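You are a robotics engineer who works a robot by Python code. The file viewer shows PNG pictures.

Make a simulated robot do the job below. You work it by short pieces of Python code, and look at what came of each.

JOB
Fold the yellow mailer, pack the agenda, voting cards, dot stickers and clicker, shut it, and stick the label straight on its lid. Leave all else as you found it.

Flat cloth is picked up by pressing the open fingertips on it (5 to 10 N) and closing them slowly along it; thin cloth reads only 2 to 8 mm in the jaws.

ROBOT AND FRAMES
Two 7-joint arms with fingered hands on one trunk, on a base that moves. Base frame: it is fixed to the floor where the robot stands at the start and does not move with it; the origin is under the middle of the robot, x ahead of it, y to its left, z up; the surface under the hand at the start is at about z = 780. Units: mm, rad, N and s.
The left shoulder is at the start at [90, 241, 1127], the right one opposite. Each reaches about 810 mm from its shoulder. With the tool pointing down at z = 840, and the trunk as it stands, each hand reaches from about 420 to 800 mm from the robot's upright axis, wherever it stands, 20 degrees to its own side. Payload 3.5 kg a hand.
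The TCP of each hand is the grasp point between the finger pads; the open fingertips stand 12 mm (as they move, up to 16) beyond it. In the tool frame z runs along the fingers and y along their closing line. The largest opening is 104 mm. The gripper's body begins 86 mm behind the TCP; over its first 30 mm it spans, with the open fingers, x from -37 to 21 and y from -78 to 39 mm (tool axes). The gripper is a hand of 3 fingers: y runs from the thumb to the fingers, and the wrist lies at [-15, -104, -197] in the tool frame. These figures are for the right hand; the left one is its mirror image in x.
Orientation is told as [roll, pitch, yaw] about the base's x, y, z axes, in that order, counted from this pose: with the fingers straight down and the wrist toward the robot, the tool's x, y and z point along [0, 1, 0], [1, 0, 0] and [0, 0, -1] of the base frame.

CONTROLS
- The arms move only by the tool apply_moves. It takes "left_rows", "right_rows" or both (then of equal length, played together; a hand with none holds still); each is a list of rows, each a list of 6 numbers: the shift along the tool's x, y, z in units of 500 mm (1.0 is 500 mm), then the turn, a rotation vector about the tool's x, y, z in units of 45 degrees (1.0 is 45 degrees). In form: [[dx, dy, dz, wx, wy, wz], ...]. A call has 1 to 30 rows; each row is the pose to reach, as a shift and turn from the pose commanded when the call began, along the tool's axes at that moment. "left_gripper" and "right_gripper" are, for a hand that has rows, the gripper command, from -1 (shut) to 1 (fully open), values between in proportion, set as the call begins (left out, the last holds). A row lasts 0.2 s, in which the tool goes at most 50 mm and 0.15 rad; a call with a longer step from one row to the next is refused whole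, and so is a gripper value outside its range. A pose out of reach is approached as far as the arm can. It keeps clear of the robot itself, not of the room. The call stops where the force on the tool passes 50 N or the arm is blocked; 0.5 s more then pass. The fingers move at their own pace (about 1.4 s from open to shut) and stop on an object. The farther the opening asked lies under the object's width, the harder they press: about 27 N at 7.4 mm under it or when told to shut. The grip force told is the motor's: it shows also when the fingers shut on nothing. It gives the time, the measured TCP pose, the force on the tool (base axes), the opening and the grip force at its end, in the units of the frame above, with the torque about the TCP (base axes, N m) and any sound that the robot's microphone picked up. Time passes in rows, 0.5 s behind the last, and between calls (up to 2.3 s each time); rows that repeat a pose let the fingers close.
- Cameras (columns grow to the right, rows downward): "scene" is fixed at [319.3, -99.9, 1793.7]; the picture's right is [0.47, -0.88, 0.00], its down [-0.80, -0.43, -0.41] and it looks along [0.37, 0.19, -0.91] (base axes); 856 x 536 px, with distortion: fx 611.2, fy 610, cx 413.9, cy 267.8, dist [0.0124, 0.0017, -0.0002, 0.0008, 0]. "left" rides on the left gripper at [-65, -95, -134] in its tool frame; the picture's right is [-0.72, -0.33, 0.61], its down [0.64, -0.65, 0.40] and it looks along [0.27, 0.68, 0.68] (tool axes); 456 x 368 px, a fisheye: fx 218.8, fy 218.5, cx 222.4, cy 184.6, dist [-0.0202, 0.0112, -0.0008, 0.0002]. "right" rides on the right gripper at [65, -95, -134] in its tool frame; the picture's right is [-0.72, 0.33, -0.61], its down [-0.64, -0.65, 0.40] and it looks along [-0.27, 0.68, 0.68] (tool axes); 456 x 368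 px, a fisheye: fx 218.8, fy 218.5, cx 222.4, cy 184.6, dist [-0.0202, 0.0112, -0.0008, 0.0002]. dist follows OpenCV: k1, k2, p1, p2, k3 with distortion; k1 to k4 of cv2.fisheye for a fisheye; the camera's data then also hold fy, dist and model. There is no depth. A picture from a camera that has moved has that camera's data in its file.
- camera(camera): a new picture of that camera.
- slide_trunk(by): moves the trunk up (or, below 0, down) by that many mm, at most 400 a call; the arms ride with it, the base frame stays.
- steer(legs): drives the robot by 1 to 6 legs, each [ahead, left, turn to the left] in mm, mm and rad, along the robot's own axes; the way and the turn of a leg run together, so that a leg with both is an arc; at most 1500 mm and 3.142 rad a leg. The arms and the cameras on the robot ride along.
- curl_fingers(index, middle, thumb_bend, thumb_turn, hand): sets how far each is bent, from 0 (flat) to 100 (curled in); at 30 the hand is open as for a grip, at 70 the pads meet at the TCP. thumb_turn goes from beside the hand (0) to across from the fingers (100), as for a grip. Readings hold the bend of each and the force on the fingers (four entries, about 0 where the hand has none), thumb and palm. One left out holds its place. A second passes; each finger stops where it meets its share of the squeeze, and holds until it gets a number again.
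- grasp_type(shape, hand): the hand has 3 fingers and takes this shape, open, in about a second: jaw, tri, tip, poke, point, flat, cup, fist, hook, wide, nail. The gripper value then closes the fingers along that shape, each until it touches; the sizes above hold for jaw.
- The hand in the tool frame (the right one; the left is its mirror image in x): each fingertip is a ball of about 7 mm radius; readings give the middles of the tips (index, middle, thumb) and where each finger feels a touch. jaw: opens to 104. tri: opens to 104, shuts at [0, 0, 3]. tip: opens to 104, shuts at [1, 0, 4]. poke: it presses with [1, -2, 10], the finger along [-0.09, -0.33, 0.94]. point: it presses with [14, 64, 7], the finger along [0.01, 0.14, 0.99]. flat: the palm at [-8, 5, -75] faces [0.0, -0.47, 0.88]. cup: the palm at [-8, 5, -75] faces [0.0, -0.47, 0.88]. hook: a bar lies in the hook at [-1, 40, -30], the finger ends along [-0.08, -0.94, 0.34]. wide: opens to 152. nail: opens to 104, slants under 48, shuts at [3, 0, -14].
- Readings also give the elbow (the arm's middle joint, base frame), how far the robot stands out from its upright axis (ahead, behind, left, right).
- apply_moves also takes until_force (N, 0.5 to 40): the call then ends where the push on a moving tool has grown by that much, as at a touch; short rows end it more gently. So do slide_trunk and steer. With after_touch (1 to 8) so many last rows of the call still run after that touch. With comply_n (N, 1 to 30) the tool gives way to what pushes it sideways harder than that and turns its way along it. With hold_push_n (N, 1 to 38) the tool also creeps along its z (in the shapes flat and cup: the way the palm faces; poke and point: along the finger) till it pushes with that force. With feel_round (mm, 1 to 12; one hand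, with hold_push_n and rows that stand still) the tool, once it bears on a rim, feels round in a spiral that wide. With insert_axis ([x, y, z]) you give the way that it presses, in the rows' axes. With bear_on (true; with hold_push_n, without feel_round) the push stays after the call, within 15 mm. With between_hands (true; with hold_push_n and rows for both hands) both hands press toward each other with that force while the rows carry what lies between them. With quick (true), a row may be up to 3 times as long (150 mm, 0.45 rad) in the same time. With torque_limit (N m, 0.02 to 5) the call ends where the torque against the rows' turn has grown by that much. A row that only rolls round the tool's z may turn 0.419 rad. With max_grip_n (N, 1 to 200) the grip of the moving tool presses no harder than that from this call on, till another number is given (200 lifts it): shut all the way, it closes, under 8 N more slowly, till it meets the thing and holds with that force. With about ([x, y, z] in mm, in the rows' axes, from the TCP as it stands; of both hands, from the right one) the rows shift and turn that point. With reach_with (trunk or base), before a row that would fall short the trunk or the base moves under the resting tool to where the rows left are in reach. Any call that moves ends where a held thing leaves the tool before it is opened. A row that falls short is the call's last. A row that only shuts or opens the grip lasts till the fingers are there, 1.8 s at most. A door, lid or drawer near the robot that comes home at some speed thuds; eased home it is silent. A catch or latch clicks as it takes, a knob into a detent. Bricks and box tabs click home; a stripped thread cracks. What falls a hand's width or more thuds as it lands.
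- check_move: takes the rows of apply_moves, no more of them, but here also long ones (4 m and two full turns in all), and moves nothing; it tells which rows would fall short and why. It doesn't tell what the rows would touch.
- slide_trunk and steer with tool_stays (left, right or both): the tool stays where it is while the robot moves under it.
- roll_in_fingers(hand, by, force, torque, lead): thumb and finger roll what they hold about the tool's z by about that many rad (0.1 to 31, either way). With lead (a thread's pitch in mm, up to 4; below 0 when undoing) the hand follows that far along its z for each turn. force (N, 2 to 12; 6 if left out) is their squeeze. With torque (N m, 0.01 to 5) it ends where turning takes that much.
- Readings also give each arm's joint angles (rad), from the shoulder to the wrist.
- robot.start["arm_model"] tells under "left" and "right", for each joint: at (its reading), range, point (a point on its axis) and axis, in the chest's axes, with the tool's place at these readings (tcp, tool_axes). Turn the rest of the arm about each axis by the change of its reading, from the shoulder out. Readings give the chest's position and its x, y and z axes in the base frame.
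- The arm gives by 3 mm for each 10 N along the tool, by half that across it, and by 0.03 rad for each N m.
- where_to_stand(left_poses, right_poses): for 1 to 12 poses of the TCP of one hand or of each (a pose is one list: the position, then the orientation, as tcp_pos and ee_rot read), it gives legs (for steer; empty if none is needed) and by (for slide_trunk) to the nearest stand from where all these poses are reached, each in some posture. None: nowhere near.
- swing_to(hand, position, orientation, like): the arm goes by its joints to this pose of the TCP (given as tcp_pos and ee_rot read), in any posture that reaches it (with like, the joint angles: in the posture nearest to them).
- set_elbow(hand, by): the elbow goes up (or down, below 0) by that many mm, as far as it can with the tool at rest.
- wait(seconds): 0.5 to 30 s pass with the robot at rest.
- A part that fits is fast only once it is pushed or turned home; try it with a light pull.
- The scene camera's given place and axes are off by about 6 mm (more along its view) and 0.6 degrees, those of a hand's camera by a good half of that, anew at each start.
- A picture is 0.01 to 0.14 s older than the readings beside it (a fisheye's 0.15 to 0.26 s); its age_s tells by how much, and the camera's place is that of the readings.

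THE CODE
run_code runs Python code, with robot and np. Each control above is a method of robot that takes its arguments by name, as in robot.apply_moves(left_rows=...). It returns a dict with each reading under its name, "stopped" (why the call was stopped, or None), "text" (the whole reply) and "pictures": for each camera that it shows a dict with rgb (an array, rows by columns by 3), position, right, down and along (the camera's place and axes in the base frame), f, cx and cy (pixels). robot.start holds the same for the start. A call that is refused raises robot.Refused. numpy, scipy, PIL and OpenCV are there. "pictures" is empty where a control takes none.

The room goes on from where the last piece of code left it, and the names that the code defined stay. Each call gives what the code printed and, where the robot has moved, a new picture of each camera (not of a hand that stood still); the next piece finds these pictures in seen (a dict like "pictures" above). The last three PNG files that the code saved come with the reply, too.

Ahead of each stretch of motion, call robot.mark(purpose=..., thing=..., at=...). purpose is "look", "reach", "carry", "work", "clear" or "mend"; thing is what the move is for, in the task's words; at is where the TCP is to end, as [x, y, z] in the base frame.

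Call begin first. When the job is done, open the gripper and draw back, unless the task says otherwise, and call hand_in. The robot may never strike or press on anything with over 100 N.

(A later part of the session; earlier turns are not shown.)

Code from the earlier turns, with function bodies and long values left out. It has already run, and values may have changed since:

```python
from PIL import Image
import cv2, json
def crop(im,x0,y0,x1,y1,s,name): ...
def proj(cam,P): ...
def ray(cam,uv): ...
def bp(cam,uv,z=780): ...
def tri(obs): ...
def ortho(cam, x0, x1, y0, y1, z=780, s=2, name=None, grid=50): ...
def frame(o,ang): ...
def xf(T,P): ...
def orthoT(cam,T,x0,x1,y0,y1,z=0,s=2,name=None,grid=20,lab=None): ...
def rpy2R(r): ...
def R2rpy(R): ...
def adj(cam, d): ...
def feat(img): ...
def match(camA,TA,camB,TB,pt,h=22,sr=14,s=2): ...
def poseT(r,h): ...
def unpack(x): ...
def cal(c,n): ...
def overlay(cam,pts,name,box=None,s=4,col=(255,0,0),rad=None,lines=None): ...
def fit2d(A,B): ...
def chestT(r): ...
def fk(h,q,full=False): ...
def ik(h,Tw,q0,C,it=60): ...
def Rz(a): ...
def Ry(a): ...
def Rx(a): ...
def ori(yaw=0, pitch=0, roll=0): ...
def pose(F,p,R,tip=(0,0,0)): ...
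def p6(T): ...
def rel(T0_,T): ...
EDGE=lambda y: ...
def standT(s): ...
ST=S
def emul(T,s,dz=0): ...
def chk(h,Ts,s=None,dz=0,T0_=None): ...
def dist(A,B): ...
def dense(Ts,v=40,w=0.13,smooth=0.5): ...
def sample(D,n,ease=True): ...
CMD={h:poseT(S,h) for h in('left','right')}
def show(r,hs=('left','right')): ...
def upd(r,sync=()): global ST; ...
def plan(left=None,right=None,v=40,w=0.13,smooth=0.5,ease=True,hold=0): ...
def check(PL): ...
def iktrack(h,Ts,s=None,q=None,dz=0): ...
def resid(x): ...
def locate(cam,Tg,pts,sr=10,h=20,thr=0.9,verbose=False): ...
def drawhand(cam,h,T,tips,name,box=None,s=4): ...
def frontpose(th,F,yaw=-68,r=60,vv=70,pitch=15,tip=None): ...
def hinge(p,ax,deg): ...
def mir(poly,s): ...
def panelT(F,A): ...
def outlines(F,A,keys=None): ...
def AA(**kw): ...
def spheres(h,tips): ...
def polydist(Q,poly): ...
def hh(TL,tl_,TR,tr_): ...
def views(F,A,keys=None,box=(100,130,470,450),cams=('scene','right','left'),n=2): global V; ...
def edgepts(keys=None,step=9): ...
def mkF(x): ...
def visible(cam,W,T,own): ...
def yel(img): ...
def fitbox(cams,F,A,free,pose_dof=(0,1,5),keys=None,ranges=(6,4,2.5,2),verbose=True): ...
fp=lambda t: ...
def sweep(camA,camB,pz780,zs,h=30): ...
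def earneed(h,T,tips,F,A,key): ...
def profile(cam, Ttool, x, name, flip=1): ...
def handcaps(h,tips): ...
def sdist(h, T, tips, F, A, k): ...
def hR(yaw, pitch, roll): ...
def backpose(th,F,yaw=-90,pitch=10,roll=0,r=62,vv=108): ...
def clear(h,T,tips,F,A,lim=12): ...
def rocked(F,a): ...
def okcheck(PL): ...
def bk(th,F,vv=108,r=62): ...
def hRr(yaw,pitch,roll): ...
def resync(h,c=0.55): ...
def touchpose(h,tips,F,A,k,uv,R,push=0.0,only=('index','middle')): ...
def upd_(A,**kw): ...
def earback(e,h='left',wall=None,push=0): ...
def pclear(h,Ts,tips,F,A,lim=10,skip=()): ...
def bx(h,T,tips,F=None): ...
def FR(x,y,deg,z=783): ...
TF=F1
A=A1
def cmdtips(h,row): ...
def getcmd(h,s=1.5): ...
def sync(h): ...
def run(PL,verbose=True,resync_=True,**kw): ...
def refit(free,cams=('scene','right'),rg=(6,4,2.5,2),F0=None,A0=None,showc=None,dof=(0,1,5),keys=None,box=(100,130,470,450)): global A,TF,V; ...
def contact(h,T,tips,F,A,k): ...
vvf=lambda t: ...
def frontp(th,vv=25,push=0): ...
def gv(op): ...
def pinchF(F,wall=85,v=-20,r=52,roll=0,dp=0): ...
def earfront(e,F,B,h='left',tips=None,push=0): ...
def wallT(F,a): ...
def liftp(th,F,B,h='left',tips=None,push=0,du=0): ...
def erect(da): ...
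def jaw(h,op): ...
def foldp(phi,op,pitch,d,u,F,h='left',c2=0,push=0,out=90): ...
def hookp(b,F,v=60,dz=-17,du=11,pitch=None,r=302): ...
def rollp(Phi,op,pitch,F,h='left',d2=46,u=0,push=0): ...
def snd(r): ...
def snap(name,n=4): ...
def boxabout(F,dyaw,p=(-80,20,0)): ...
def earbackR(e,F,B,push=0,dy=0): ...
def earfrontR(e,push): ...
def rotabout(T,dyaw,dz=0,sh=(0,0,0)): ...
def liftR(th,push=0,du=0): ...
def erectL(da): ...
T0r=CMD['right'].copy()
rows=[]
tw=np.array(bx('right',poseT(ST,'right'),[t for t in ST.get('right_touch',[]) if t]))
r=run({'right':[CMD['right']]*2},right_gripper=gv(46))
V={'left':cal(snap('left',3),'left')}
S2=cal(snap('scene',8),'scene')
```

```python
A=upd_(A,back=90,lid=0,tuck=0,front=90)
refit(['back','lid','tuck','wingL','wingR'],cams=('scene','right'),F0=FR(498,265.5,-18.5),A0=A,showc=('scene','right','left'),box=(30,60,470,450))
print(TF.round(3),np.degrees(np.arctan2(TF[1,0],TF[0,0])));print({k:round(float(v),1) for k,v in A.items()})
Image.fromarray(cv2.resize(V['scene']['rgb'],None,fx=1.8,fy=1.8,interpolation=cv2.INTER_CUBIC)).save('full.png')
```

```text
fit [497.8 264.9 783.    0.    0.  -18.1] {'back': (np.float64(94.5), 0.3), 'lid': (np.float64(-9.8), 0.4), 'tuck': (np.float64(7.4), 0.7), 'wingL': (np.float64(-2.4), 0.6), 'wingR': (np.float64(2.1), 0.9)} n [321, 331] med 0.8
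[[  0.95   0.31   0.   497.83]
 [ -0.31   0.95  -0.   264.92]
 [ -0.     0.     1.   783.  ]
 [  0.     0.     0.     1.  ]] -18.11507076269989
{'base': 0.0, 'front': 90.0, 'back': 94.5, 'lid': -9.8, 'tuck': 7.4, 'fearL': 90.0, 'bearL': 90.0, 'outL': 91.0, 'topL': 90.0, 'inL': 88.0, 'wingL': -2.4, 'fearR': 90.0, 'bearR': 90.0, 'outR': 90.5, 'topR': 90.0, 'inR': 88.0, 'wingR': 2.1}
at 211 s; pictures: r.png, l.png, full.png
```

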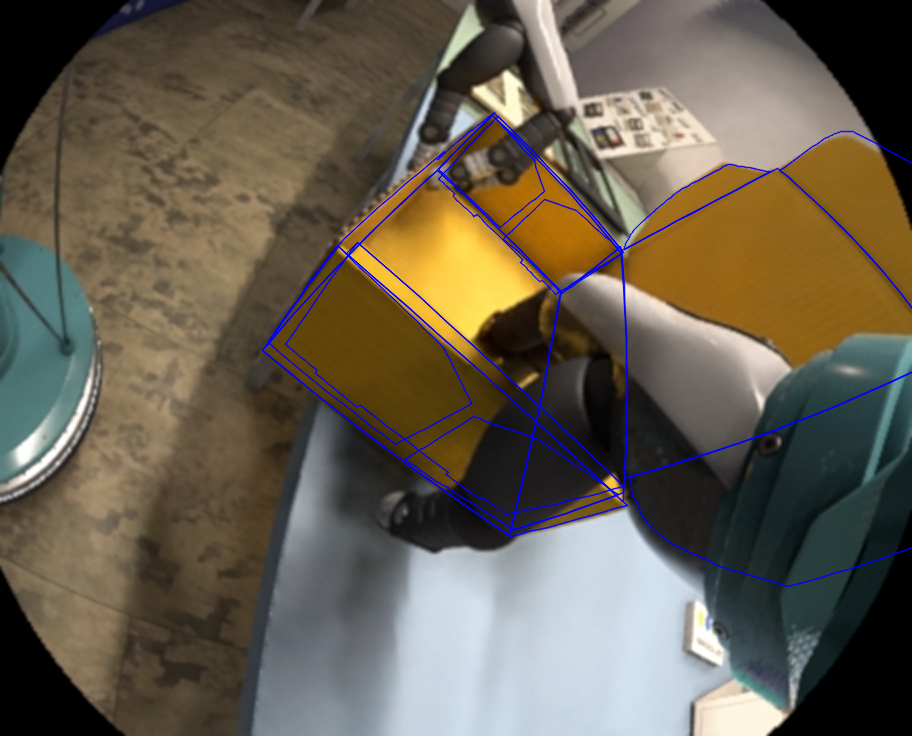

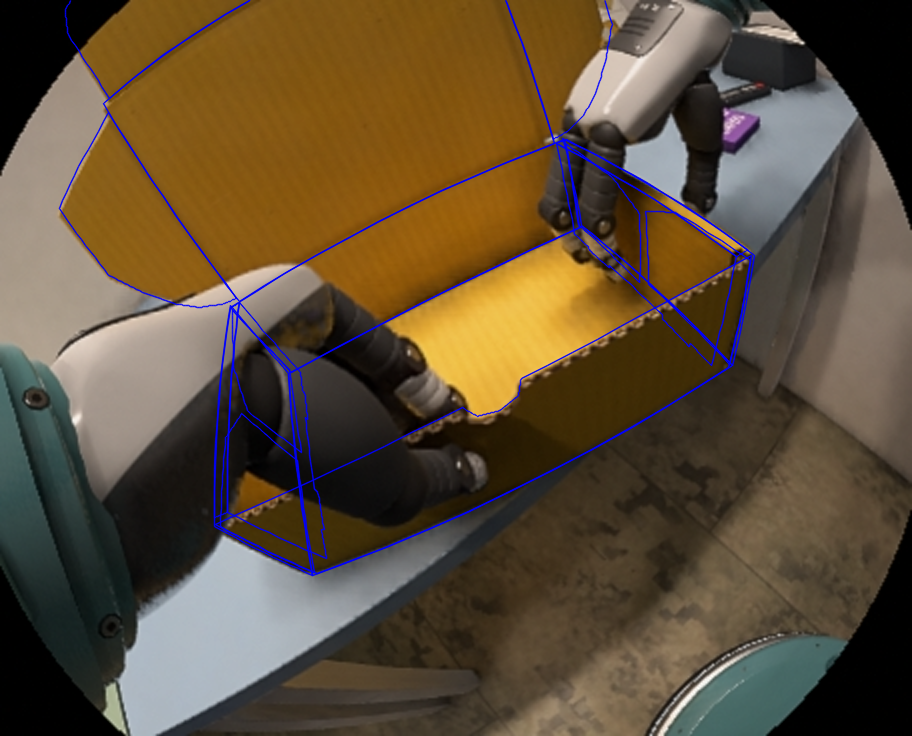

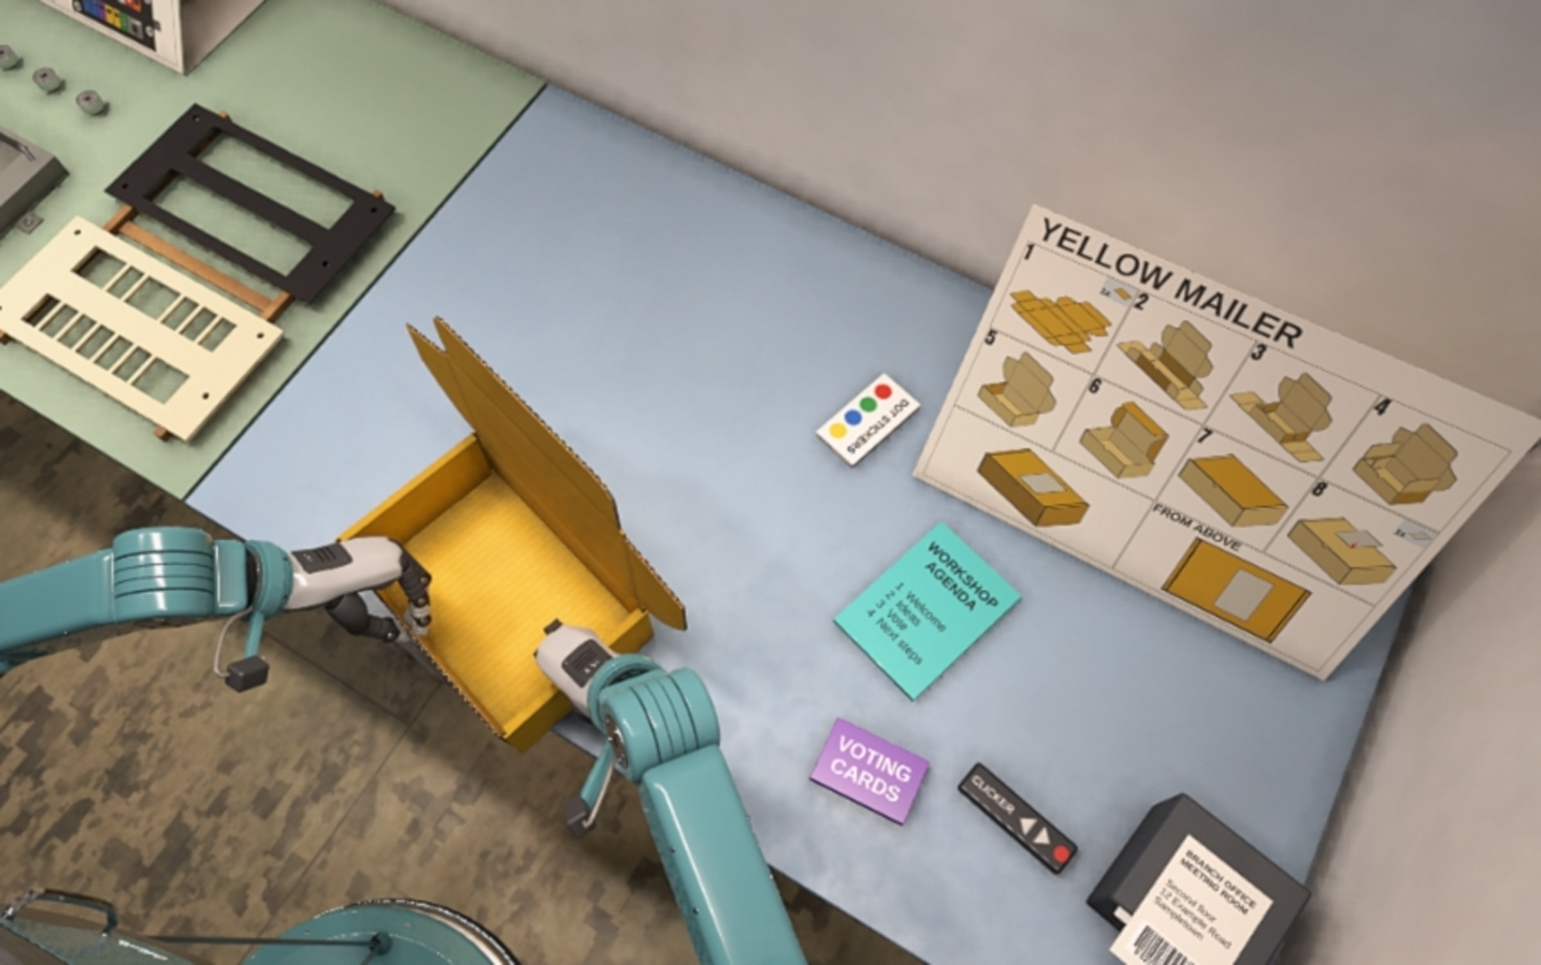

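```python
TF1,A1=TF.copy(),dict(A)
o1=overlay(V['scene'],[],None,(170,150,420,440),4,col=(0,0,255),lines=outlines(TF1,A1))
A=upd_(A,back=90,lid=-4,tuck=0,wingL=0,wingR=0)
TF2,A2=fitbox([V[c] for c in ('scene','right','left')],FR(498,265.5,-18.5),A,['lid','tuck','wingL','wingR'],pose_dof=(0,1,5),ranges=(6,4,2.5,2),keys=None)
o2=overlay(V['scene'],[],None,(170,150,420,440),4,col=(0,0,255),lines=outlines(TF2,A2))
Image.fromarray(np.concatenate([o1,o2],1)).save('s.png')
overlay(V['left'],[],'l.png',None,2.5,col=(0,0,255),lines=outlines(TF2,A2))
overlay(V['right'],[],'r.png',None,2.5,col=(0,0,255),lines=outlines(TF2,A2))
```

```text
fit [497.9 265.2 783.    0.    0.  -17.9] {'lid': (np.float64(-7.4), 0.1), 'tuck': (np.float64(18.8), 0.3), 'wingL': (np.float64(4.9), 0.7), 'wingR': (np.float64(1.5), 1.0)} n [360, 326, 267] med 0.8
at 211 s; pictures: s.png, l.png, r.png
```

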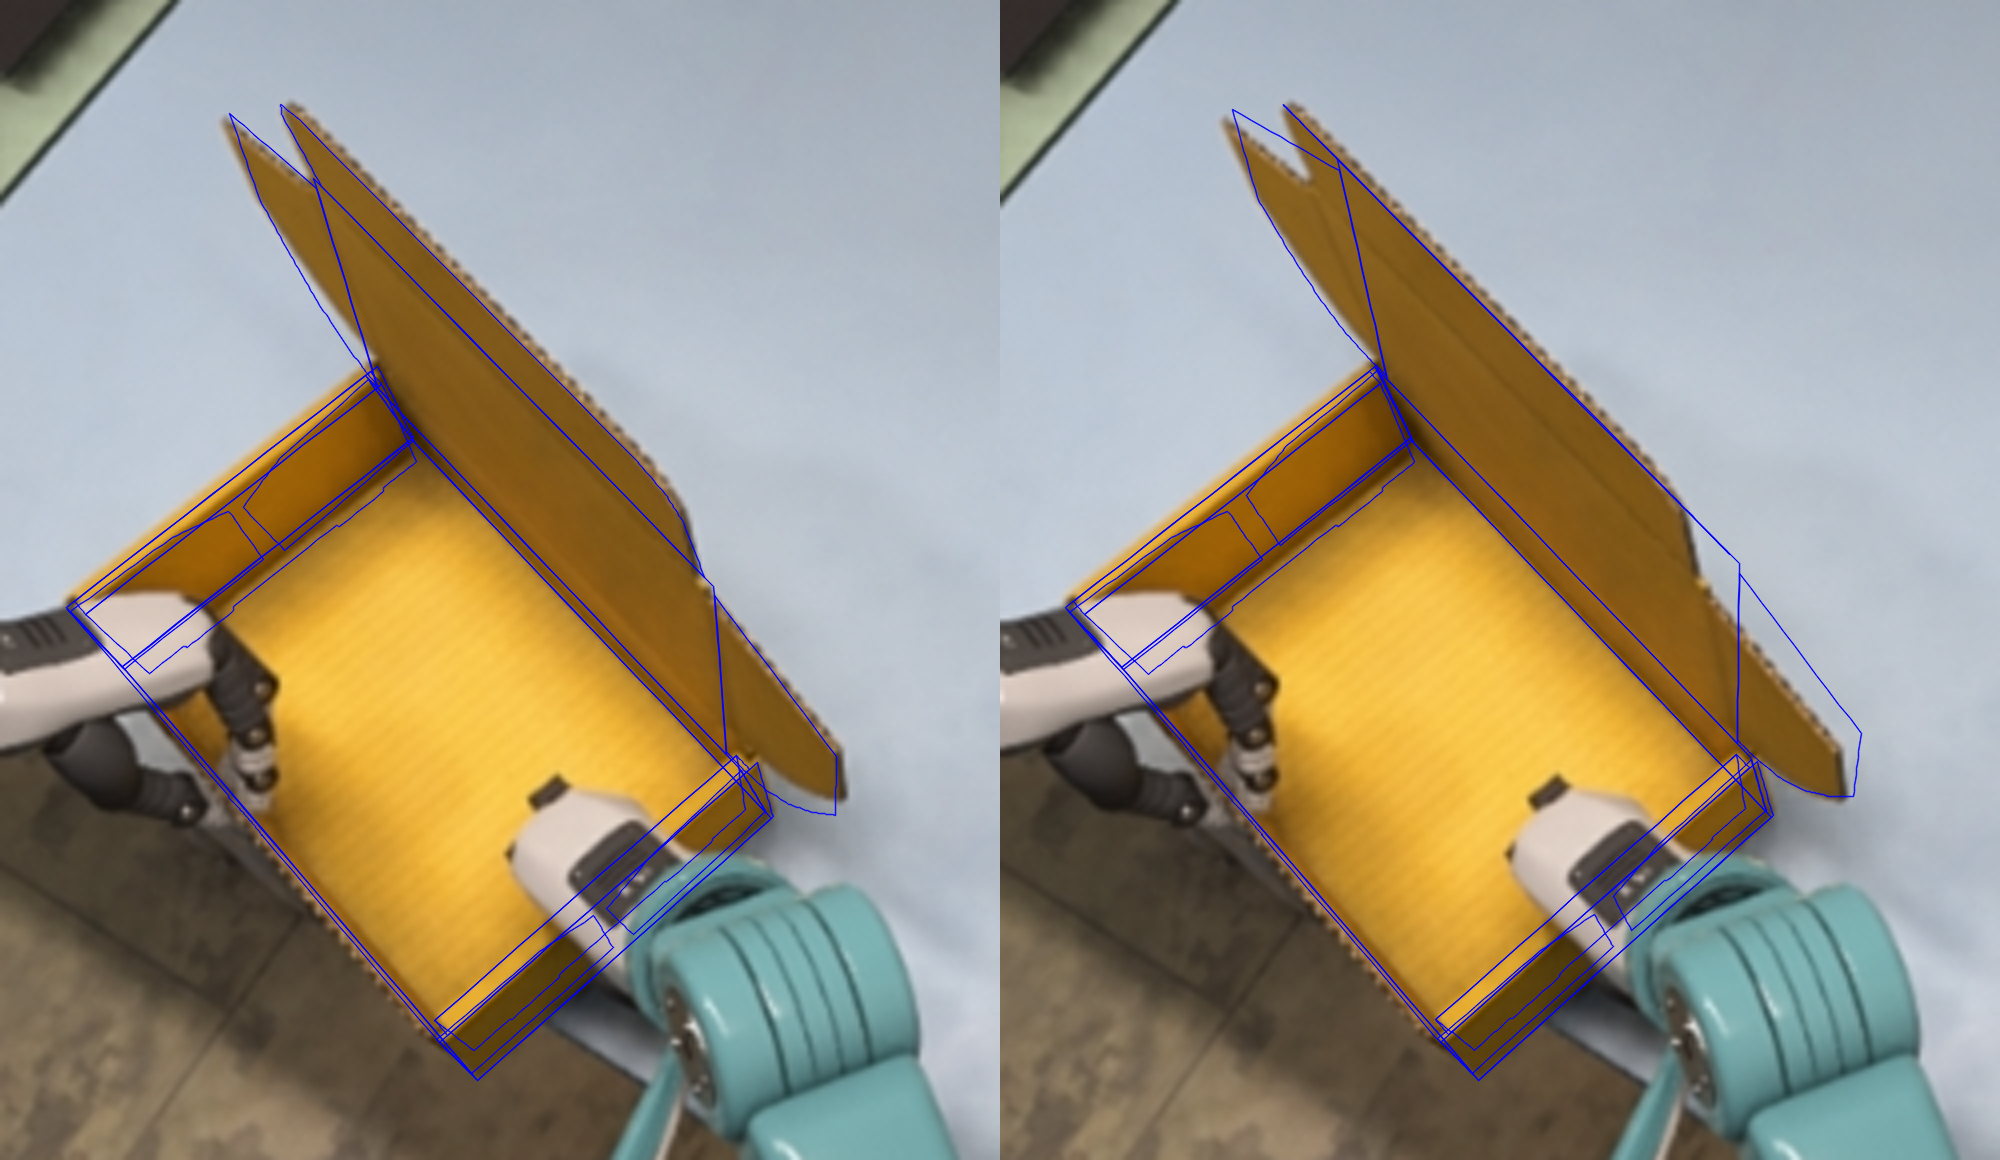

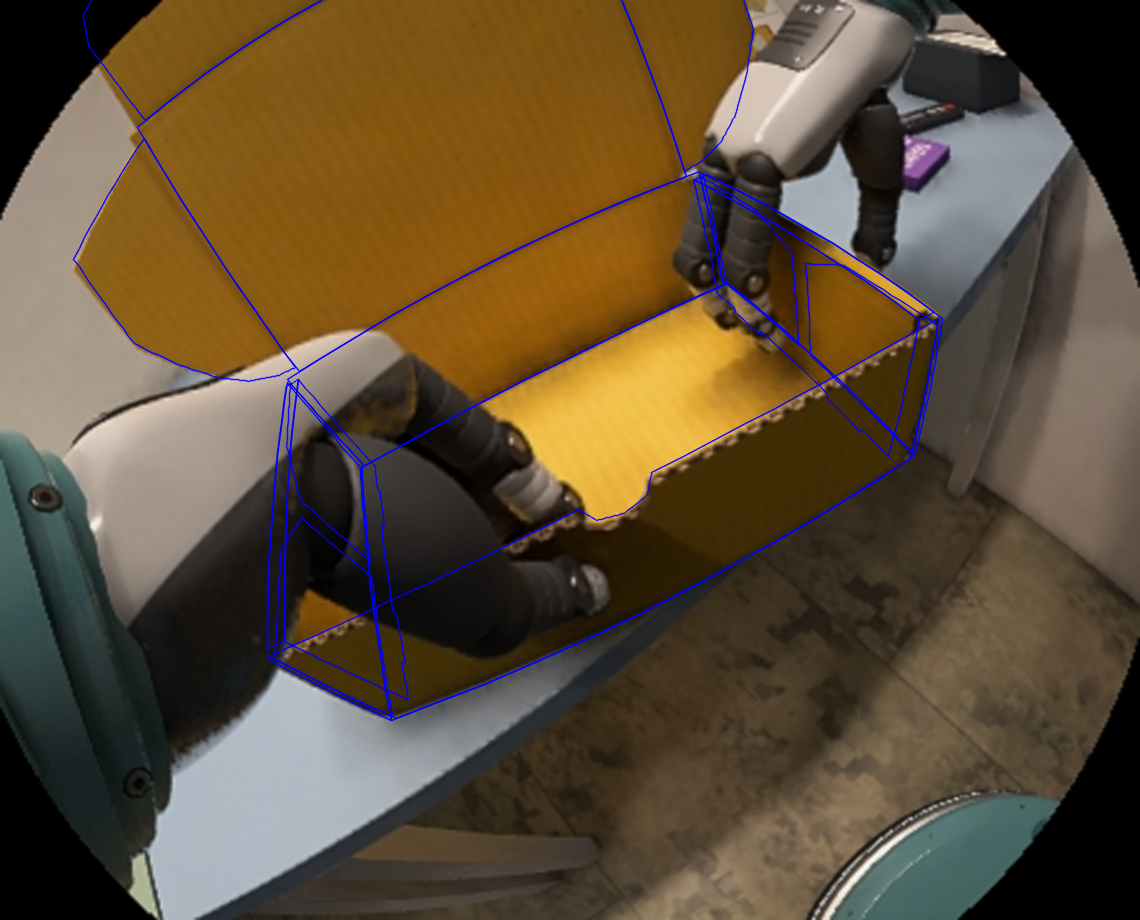

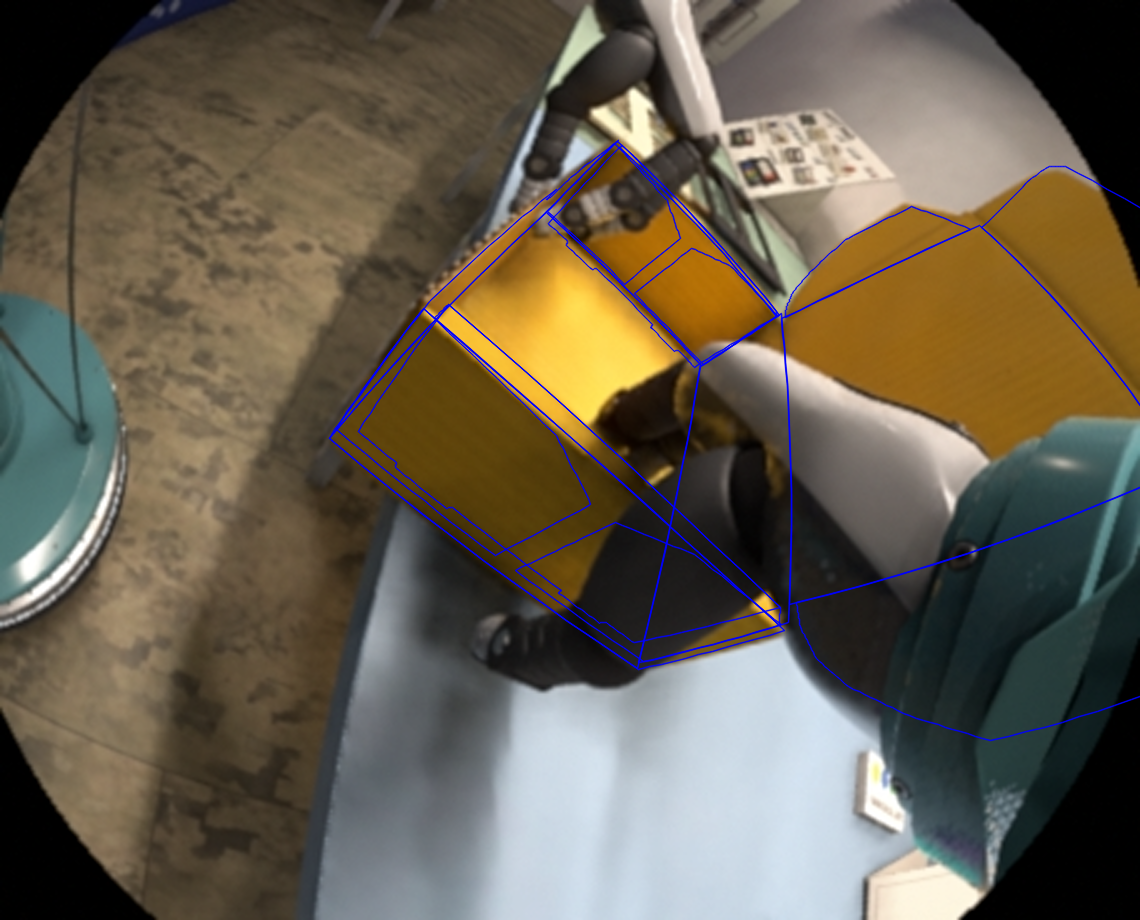

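```python
A=upd_(A,back=90,lid=-2.5,tuck=0,wingL=0,wingR=0,front=90);TF=FR(497.9,265.2,-18.0)
I4=np.eye(4)
def key(F):
    K={}
    K['tuck0']=('right',pose(F,[80,-75,244],ori(0,20)));K['tuck1']=('right',pose(F,[78,-75,240],ori(0,85)))
    K['wingR0']=('right',pose(F,[95,-160,135],ori(92,45)));K['wingR1']=('right',pose(F,[40,-85,135],ori(55,45)))
    K['agenda']=('right',pose(I4,[683,-95,790],ori(71)));K['agendaP']=('right',pose(F,[3,0,10],ori(0)))
    K['cards']=('right',pose(I4,[520,-111,790],ori(2)));K['cards-15']=('right',pose(I4,[520,-111,790],ori(2,-12)))
    K['stick']=('right',pose(I4,[835,45,790],ori(72)));K['stick r']=('right',pose(I4,[835,45,790],ori(72,0,-15)));K['stick r+']=('right',pose(I4,[835,45,790],ori(72,0,15)))
    K['click']=('right',pose(I4,[548,-230,790],ori(-13)))
    K['placeR']=('right',pose(F,[10,-50,20],ori(0)))
    K['L']=('right',pose(F,[70,-110,200],ori(60,55,0)))
    K['tuckpush']=('right',pose(F,[-100,0,120],ori(45,15,0)));K['tuckpush2']=('right',pose(F,[-85,0,90],ori(20,15,0)))
    K['label']=('right',pose(I4,[478,-376,854],ori(-14,80)));K['labelP']=('right',pose(F,[-50,-20,100],ori(0,65)))
    K['wingL0']=('left',pose(F,[95,160,135],ori(-92,45)));K['holdL']=('left',pose(F,[25,135,80],ori(-90,30)))
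    return K
for s,bxp in (((106,263,-0.041),(650,275)),((70,265,-0.041),(640,275))):
    print(s,bxp);F=FR(*bxp,-2.3)
    for k,(h,T) in key(F).items():
        q,ep,er,pts=ik(h,emul(T,s),ST[h+'_joint angles'],chestT(ST))
        t=chk(h,[T],s)['text'].split('\n')[0]
        print('  ',k,np.round(q,2),round(ep),round(er,2),'d',round(np.linalg.norm(pts[5]-pts[1])),t[:150])
```

```text
(106, 263, -0.041) (650, 275)
   tuck0 [ 1.45  0.25 -1.02  1.75  0.35 -1.67  1.04] 0 0.0 d 416 every row is in reach
   tuck1 [ 0.47 -0.08 -0.55  1.72 -1.86 -0.53  1.66] 0 0.0 d 422 every row is in reach
   wingR0 [ 1.41  0.27 -0.75  0.31  2.21 -1.61 -1.72] 11 0.03 d 582 right hand would fall short: row 1 (row 1: the arm is stretched; short by 15.0 mm and 0.07 rad; the last pose is in reach with the trunk moved by -150
   wingR1 [ 0.89  0.68 -0.85  1.78  1.44 -0.36 -0.49] 0 0.0 d 411 every row is in reach
   agenda [ 1.23  0.76 -0.98  0.93  1.78 -1.29 -1.32] 0 0.0 d 544 every row is in reach
   agendaP [ 1.06  0.05 -1.15  1.52  0.22 -1.57  1.14] 0 0.0 d 460 every row is in reach
   cards [ 0.64  1.5  -0.96  2.23  0.61 -0.78  1.02] 0 0.0 d 309 every row is in reach
   cards-15 [ 0.84  1.39 -1.01  2.12  0.95 -1.01  0.76] 0 0.0 d 335 every row is in reach
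   stick [ 1.54  0.23 -1.58  0.33  2.2  -1.06 -1.42] 47 0.11 d 581 right hand would fall short: row 1 (row 1: the arm is stretched; short by 77.0 mm and 0.0 rad; the last pose is in reach with the trunk moved by -150.
   stick r [ 1.43  0.22 -1.02  0.38  1.61 -0.98 -1.49] 17 0.04 d 580 right hand would fall short: row 1 (row 1: the arm is stretched; short by 34.0 mm and 0.035 rad; the last pose is in reach with the trunk moved by -15
   stick r+ [ 1.58  0.22 -1.86  0.28  2.54 -1.18 -1.35] 78 0.19 d 582 right hand would fall short: row 1 (row 1: the arm is stretched; short by 105.0 mm and 0.105 rad; no clear posture reaches the last pose from here; it
   click [ 0.69  1.56 -0.97  1.92  0.8  -0.66  0.97] 0 0.0 d 379 every row is in reach
   placeR [ 1.07  0.2  -1.12  1.65  0.29 -1.57  1.11] 0 0.0 d 436 every row is in reach
   L [ 0.9   0.6  -0.62  1.61  1.99 -0.56 -1.04] 0 0.0 d 444 every row is in reach
   tuckpush [ 1.08  0.42 -1.12  2.23  0.51 -1.33  0.7 ] 0 0.0 d 308 every row is in reach
   tuckpush2 [ 0.98  0.24 -1.2   2.16  0.1  -1.64  1.01] 0 0.0 d 325 every row is in reach
   label [ 0.3   1.38 -1.35  1.26  1.73  1.71  0.06] 0 0.0 d 502 every row is in reach
   labelP [ 0.02 -0.15 -0.74  1.85 -1.84 -0.65  1.45] 0 0.0 d 395 every row is in reach
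   wingL0 [ 1.36  0.37 -0.51  0.37  2.01 -1.72 -1.69] 21 0.05 d 581 left hand would fall short: row 1 (row 1: the arm is stretched; short by 20.0 mm and 0.122 rad; the last pose is in reach with the trunk moved by -150
   holdL [ 1.05  0.56 -0.6   1.07  1.95 -1.46 -1.41] 0 0.0 d 529 every row is in reach
(70, 265, -0.041) (640, 275)
   tuck0 [ 1.47  0.23 -1.02  1.64  0.36 -1.59  1.  ] 0 0.0 d 439 every row is in reach
   tuck1 [ 0.57 -0.06 -0.57  1.62 -1.84 -0.57  1.71] 0 0.0 d 442 every row is in reach
   wingR0 [ 1.4   0.29 -0.77  0.39  2.23 -1.54 -1.68] 28 0.07 d 580 right hand would fall short: row 1 (row 1: the arm is stretched; short by 38.0 mm and 0.157 rad; the last pose is in reach with the trunk moved by -20
   wingR1 [ 0.92  0.62 -0.82  1.65  1.57 -0.41 -0.65] 0 0.0 d 435 every row is in reach
   agenda [ 1.37  0.55 -0.99  0.49  1.75 -1.37 -1.52] 0 0.0 d 577 every row is in reach
   agendaP [ 1.1   0.03 -1.14  1.41  0.25 -1.49  1.1 ] 0 0.0 d 479 every row is in reach
   cards [ 0.72  1.39 -0.94  2.11  0.71 -0.83  0.88] 0 0.0 d 337 every row is in reach
   cards-15 [ 0.9   1.28 -0.99  1.98  0.99 -1.07  0.67] 0 0.0 d 366 every row is in reach
   stick [ 1.58  0.2  -1.81  0.28  2.45 -1.   -1.47] 70 0.16 d 582 right hand would fall short: row 1 (row 1: the arm is stretched; short by 110.0 mm and 0.017 rad; no clear posture reaches the last pose from here; it
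   stick r [ 1.53  0.21 -1.58  0.33  2.18 -0.85 -1.56] 41 0.09 d 582 right hand would fall short: row 1 (row 1: the arm is stretched; short by 76.0 mm and 0.052 rad; the last pose is in reach with the trunk moved by -20
   stick r+ [ 1.58  0.2  -1.78  0.25  2.45 -1.15 -1.35] 101 0.25 d 583 right hand would fall short: row 1 (row 1: the arm is stretched; short by 139.0 mm and 0.122 rad; no clear posture reaches the last pose from here; it
   click [ 0.75  1.43 -0.92  1.8   0.88 -0.74  0.82] 0 0.0 d 406 every row is in reach
   placeR [ 1.11  0.18 -1.11  1.54  0.32 -1.5   1.07] 0 0.0 d 457 every row is in reach
   L [ 0.95  0.54 -0.61  1.47  2.02 -0.62 -1.11] 0 0.0 d 469 every row is in reach
   tuckpush [ 1.11  0.42 -1.1   2.14  0.56 -1.27  0.65] 0 0.0 d 330 every row is in reach
   tuckpush2 [ 0.99  0.24 -1.15  2.08  0.13 -1.57  0.97] 0 0.0 d 344 every row is in reach
   label [ 0.22  1.32 -1.11  1.2   1.64  1.56  0.05] 0 0.0 d 511 every row is in reach
   labelP [ 0.11 -0.13 -0.73  1.8  -1.75 -0.67  1.43] 0 0.0 d 407 every row is in reach
   wingL0 [ 1.37  0.39 -0.62  0.4   2.11 -1.64 -1.68] 37 0.09 d 580 left hand would fall short: row 1 (row 1: the arm is stretched; short by 34.0 mm and 0.175 rad; the last pose is in reach with the trunk moved by -200
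   holdL [ 1.16  0.47 -0.62  0.84  1.92 -1.51 -1.49] 0 0.0 d 553 every row is in reach
at 211 s; pictures: scene
```

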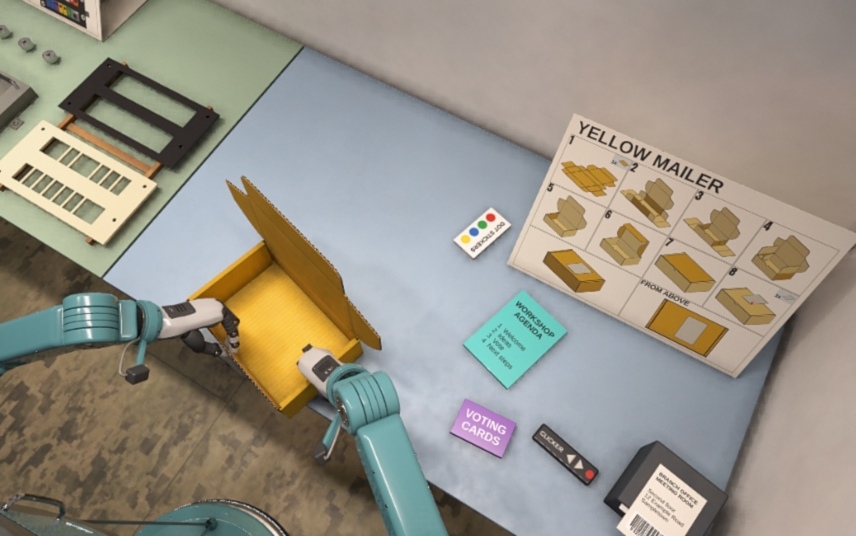

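```python
def wristp(h,T): return xf(T,[-15 if h=='right' else 15,-104,-197])
sh={h:xf(np.linalg.inv(standT(ST['robot x, y, heading'])),ik(h,poseT(ST,h),ST[h+'_joint angles'],chestT(ST))[3][1]) for h in('left','right')}
print(sh)
def key2(F):
    K=key(F)
    for k in('cards-15','stick','stick r+','tuckpush2'): K.pop(k)
    K['tuckpush']=('right',pose(F,[-100,0,120],ori(60,15,0)))
    K['wingR0']=('right',pose(F,[95,-160,135],ori(88,45)));K['wingL0']=('left',pose(F,[95,160,135],ori(-88,45)))
    K['holdF']=('left',pinchF(F,90,20,50,-20))
    return K
res=[]
for sx in range(100,181,10):
  for sy in range(230,331,20):
    for bxx in range(600,701,10):
      for by in range(250,321,10):
        S_=standT((sx,sy,-0.041));d={k:np.linalg.norm(wristp(h,T)-xf(S_,sh[h])) for k,(h,T) in key2(FR(bxx,by,-2.3)).items()}
        res.append((min(min(d.values())-270,585-max(d.values())),sx,sy,bxx,by,d))
res.sort(key=lambda r:-r[0])
for r in res[:12]: print(round(r[0]),r[1:5],{k:round(v) for k,v in r[5].items() if v<330 or v>530})
```

```text
{'left': array([  88.72,  240.01, 1127.42]), 'right': array([  88.47, -240.97, 1127.42])}
19 (150, 290, 660, 280) {'wingR0': 557, 'cards': 293, 'stick r': 565, 'tuckpush': 289, 'wingL0': 562, 'holdF': 291}
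19 (160, 310, 670, 300) {'wingR0': 557, 'cards': 299, 'stick r': 559, 'tuckpush': 289, 'label': 531, 'wingL0': 562, 'holdF': 291}
19 (160, 330, 670, 320) {'wingR0': 557, 'cards': 313, 'stick r': 563, 'tuckpush': 289, 'label': 546, 'wingL0': 562, 'holdF': 291}
19 (170, 310, 680, 300) {'wingR0': 557, 'cards': 293, 'stick r': 550, 'tuckpush': 289, 'label': 530, 'wingL0': 562, 'holdF': 291}
19 (170, 330, 680, 320) {'wingR0': 557, 'cards': 307, 'stick r': 554, 'tuckpush': 289, 'label': 546, 'wingL0': 562, 'holdF': 291}
19 (180, 330, 690, 320) {'wingR0': 557, 'cards': 302, 'stick r': 545, 'tuckpush': 289, 'label': 545, 'wingL0': 562, 'holdF': 291}
18 (180, 310, 690, 300) {'wingR0': 557, 'cards': 288, 'stick r': 540, 'tuckpush': 289, 'wingL0': 562, 'holdF': 291}
17 (150, 290, 660, 290) {'wingR0': 555, 'cards': 293, 'stick r': 565, 'tuckpush': 293, 'wingL0': 564, 'holdF': 287}
17 (160, 310, 670, 310) {'wingR0': 555, 'cards': 299, 'stick r': 559, 'tuckpush': 293, 'label': 531, 'wingL0': 564, 'holdF': 287}
17 (170, 310, 680, 310) {'wingR0': 555, 'cards': 293, 'stick r': 550, 'tuckpush': 293, 'label': 530, 'wingL0': 564, 'holdF': 287}
17 (180, 310, 690, 310) {'wingR0': 555, 'cards': 288, 'stick r': 540, 'tuckpush': 293, 'wingL0': 564, 'holdF': 287}
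17 (160, 290, 670, 280) {'wingR0': 557, 'cards': 287, 'stick r': 556, 'tuckpush': 289, 'wingL0': 562, 'holdF': 291}
at 211 s; pictures: none, as the robot has not moved
```

```python
sync('left');sync('right')
print(bx('right',CMD['right'],[[0,0,0]]+jaw('right',47)),bx('left',CMD['left'],[[0,0,0]]),bx('left',poseT(ST,'left'),[[0,0,0]]))
dS=np.array([184,21,0.]);Fgoal=FR(660,280,-2.3);F1=FR(660-184,280-21,-2.3)
M=F1@np.linalg.inv(TF)
L0=CMD['left'].copy();L0[2,3]+=5.5
L1=M@L0;L1[:3,:3]=Rz(2.0)@L1[:3,:3]
R0_=CMD['right'].copy();R1=R0_.copy();R1[2,3]+=80;R1[:3,3]+=TF[:3,1]*2
R2=pose(F1,[-5,-120,235],ori(55,8));R3=pose(F1,[50,-85,345],ori(12,15))
PR=plan(right=[R1,R2,R3],v=42,w=0.13)['right'];n=len(PR);print(n)
DL=dense([L0,L1],40,0.13,0);PLf=[L0]*4+sample(DL,n-4)
PL={'left':PLf,'right':PR}
for i,(TL_,TR_) in enumerate(zip(PLf,PR)):
    Fi=TL_@np.linalg.inv(L0)@TF
    print(i,bx('right',TR_,[[0,0,0]],Fi),clear('right',TR_,jaw('right',47),Fi,A,14),hh(TL_,jaw('left',0),TR_,jaw('right',47)))
okcheck(PL)
```

```text
[[-3.0, -129.0, 21.0], [-8.0, -100.0, 17.0], [9.0, -99.0, 17.0], [-4.0, -161.0, 19.0]] [[-81.0, 21.0, 42.0]] [[-78.0, 20.0, 47.0]]
12
0 [[-3.0, -129.0, 42.0]] ['fearR-index 14', 'inR-index 5'] ('index', 'index1', 109)
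1 [[-3.0, -128.0, 84.0]] ['topR-index 9', 'inR-index 8'] ('index1', 'index1', 113)
2 [[-1.0, -128.0, 126.0]] [] ('palm', 'index1', 120)
3 [[3.0, -128.0, 167.0]] [] ('palm', 'index', 134)
4 [[5.0, -128.0, 208.0]] [] ('palm', 'index', 151)
5 [[7.0, -124.0, 240.0]] [] ('palm', 'index', 169)
6 [[12.0, -117.0, 261.0]] [] ('palm', 'index', 182)
7 [[18.0, -109.0, 279.0]] [] ('palm', 'index', 196)
8 [[25.0, -102.0, 298.0]] [] ('cam', 'thumb', 206)
9 [[33.0, -96.0, 317.0]] [] ('wrist', 'cam', 208)
10 [[42.0, -92.0, 336.0]] [] ('wrist', 'cam', 205)
11 [[46.0, -89.0, 345.0]] [] ('wrist', 'cam', 205)
left 12 every row is in reach
right 12 every row is in reach
at 211 s; pictures: scene
```

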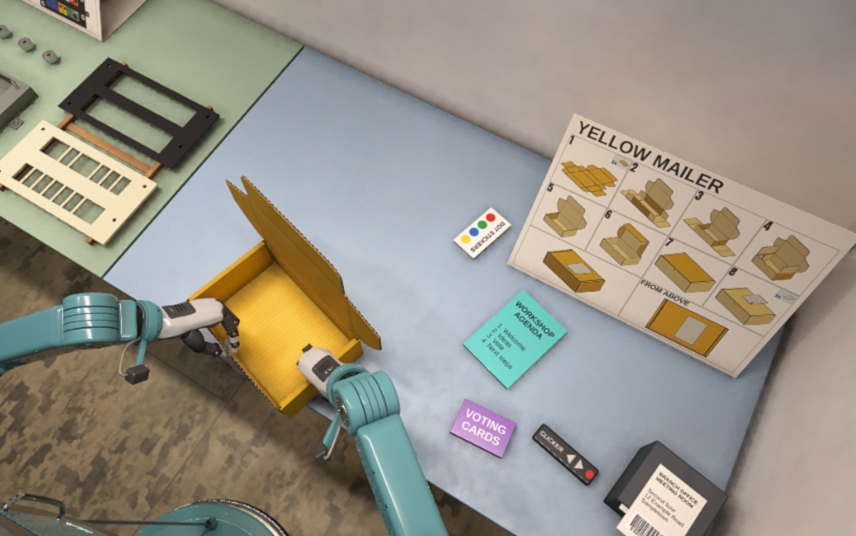

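```python
print(robot.check_move(right_rows=[[0]*6])['text'])
print(np.round(p6(CMD['right']),3),np.round(p6(poseT(ST,'right')),3),getcmd('right')[1])
print(xf(poseT(ST,'right'),np.array(ST['right_fingertips'])))
r=robot.camera(camera='right');print(r['text'][:1500])
```

```text
every row is in reach
right fingertips at the last pose, as now bent (base frame): [[459.0, 173.0, 800.0], [475.0, 169.0, 800.0], [445.0, 114.0, 801.0]]
[455.22 142.93 804.3   -0.    -0.     1.23] [456.9  139.9  813.1   -0.01  -0.01   1.23] [1. 1. 1.]
[[460.98 170.57 809.2 ]
 [477.44 165.54 809.85]
 [446.19 110.98 808.83]]
taken
at 211 s; pictures: scene
```

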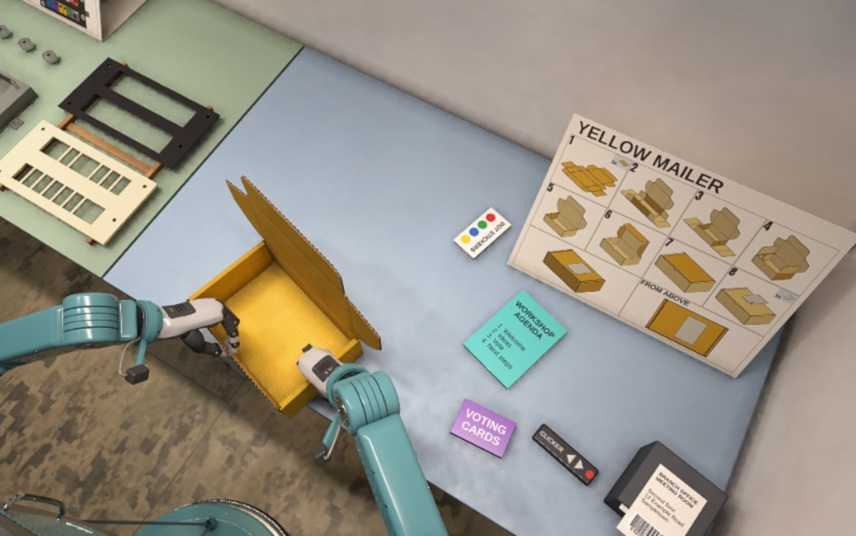

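```python
robot.mark(purpose='carry',thing='yellow mailer',at=[float(v) for v in L1[:3,3]+dS])
r=run(PL);print(snd(r))
TF=F1.copy()
refit(['lid'],cams=('scene','left'),F0=F1,A0=A,showc=('scene',),box=(100,100,470,450),rg=(10,6,4,2.5,2))
```

```text
t 213.4 stopped: None sound: []
  left [396.8 282.3 831. ] [-19.82   0.17   1.26] F [0.2, 0.3, 0.1] open 0.1 g 27.5 ff [10.1, 13.7, 0.0, 0.0, 23.7, 0.0] q [ 0.57  0.32 -0.83  2.29  0.13 -1.67  1.16]
  right [ 521.7  169.8 1125.8] [ -0.06 -15.07   9.8 ] F [-0.2, 0.1, -0.3] open 46.8 g 0.1 ff [0.0, 0.1, 0.1, 0.0, 0.1, 0.0] q [ 1.78  0.47 -1.01  1.91  0.92 -1.69  0.99]
['t: 213.4']
fit [477.3 262.3 783.    0.    0.    0.8] {'lid': (np.float64(-1.6), 0.1)} n [215, 314] med 0.55
at 213 s; pictures: scene, right, left, s.png
```

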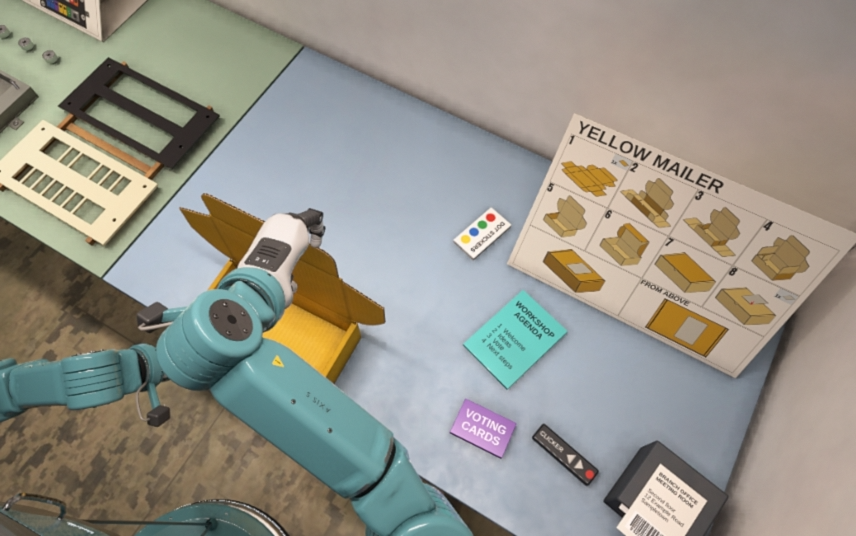

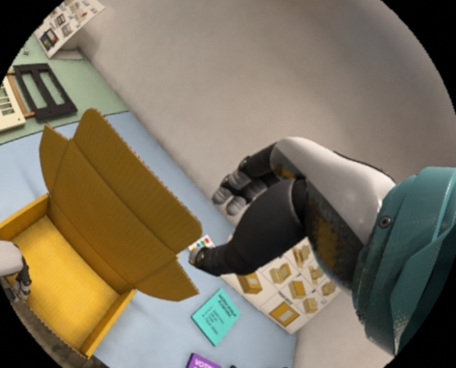

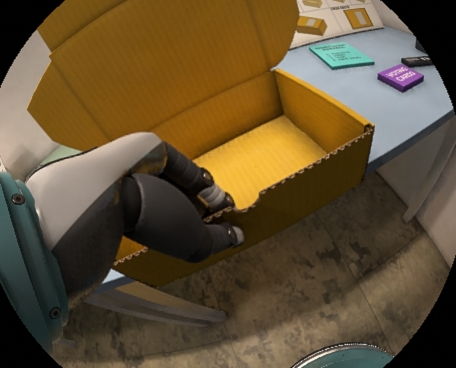

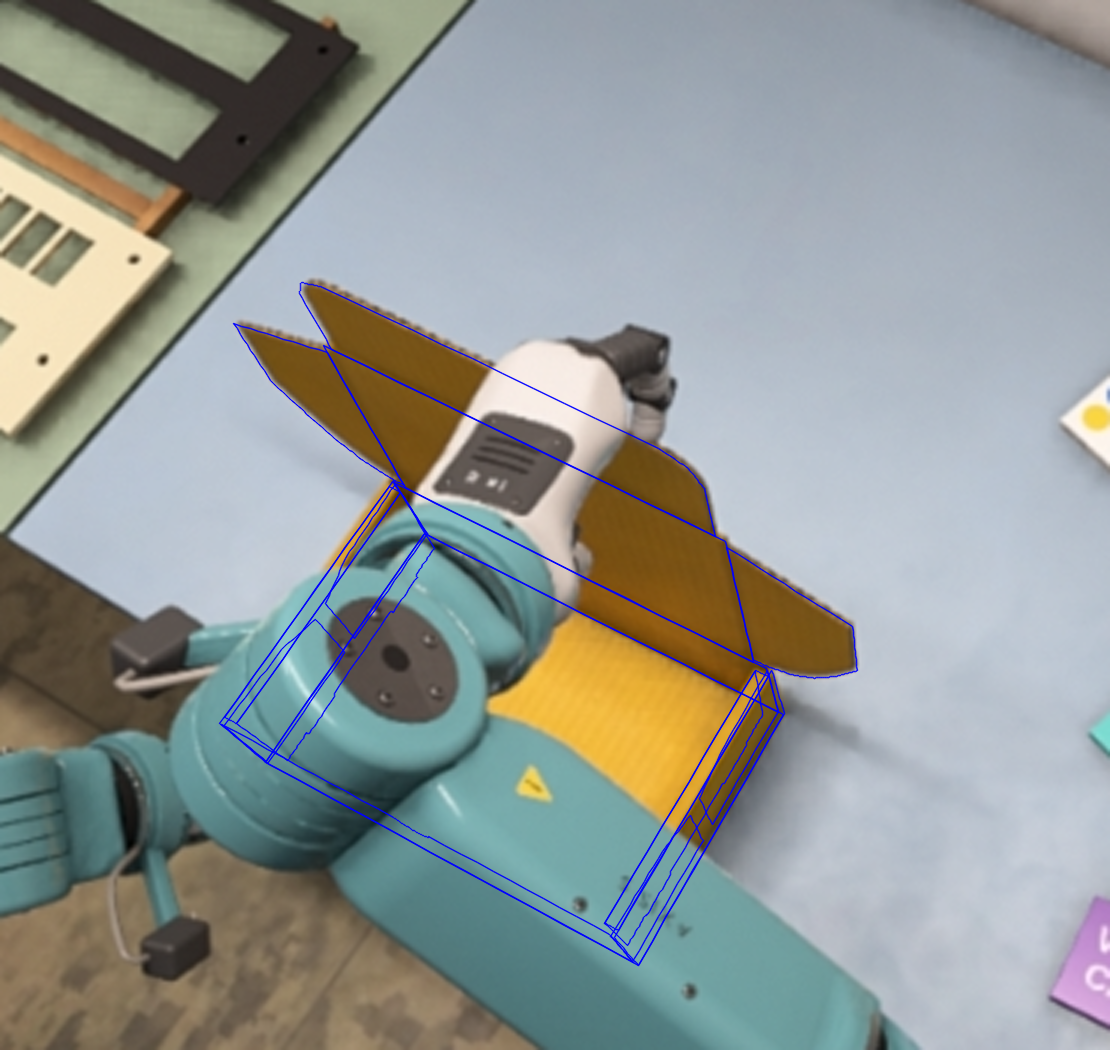

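```python
RC1=cal(snap('right',3),'right');SC1=V['scene']
F1=TF.copy();Lb=poseT(ST,'left').copy()
robot.mark(purpose='carry',thing='yellow mailer',at=[float(v) for v in Lb[:3,3]+dS])
r=robot.steer(legs=[[183,28.5,0]]);upd(r);show(r);print(snd(r),r['robot x, y, heading'],r['stands out'])
sync('left');sync('right')
F2=poseT(ST,'left')@np.linalg.inv(Lb)@F1;F2=FR(F2[0,3],F2[1,3],np.degrees(np.arctan2(F2[1,0],F2[0,0])))
refit(['lid'],cams=('scene','left','right'),F0=F2,A0=A,showc=('scene','right'),box=(130,20,500,370),rg=(10,6,4,2.5,2))
```

```text
t 215.2 stopped: None sound: []
  left [583.1 303.9 831.4] [-19.88   0.17   1.26] F [-0.2, 0.2, 0.3] open 0.1 g 26.8 ff [14.2, 8.9, 0.0, 0.1, 23.0, 0.0] q [ 0.57  0.32 -0.83  2.29  0.13 -1.67  1.16]
  right [ 708.8  192.8 1126.4] [ -0.06 -15.07   9.8 ] F [0.2, -0.3, 0.0] open 46.8 g 0.1 ff [0.0, 0.0, 0.0, 0.0, 0.0, 0.0] q [ 1.78  0.47 -1.01  1.91  0.92 -1.69  0.99]
['t: 215.2'] [152.7, 292.4, -0.045] [618.0, 240.0, 388.0, 427.0]
fit [664.8 300.  783.    0.    0.   11.8] {'lid': (np.float64(-1.7), 0.1)} n [235, 269, 351] med 0.67
at 215 s; pictures: scene, right, left, s.png, r.png
```

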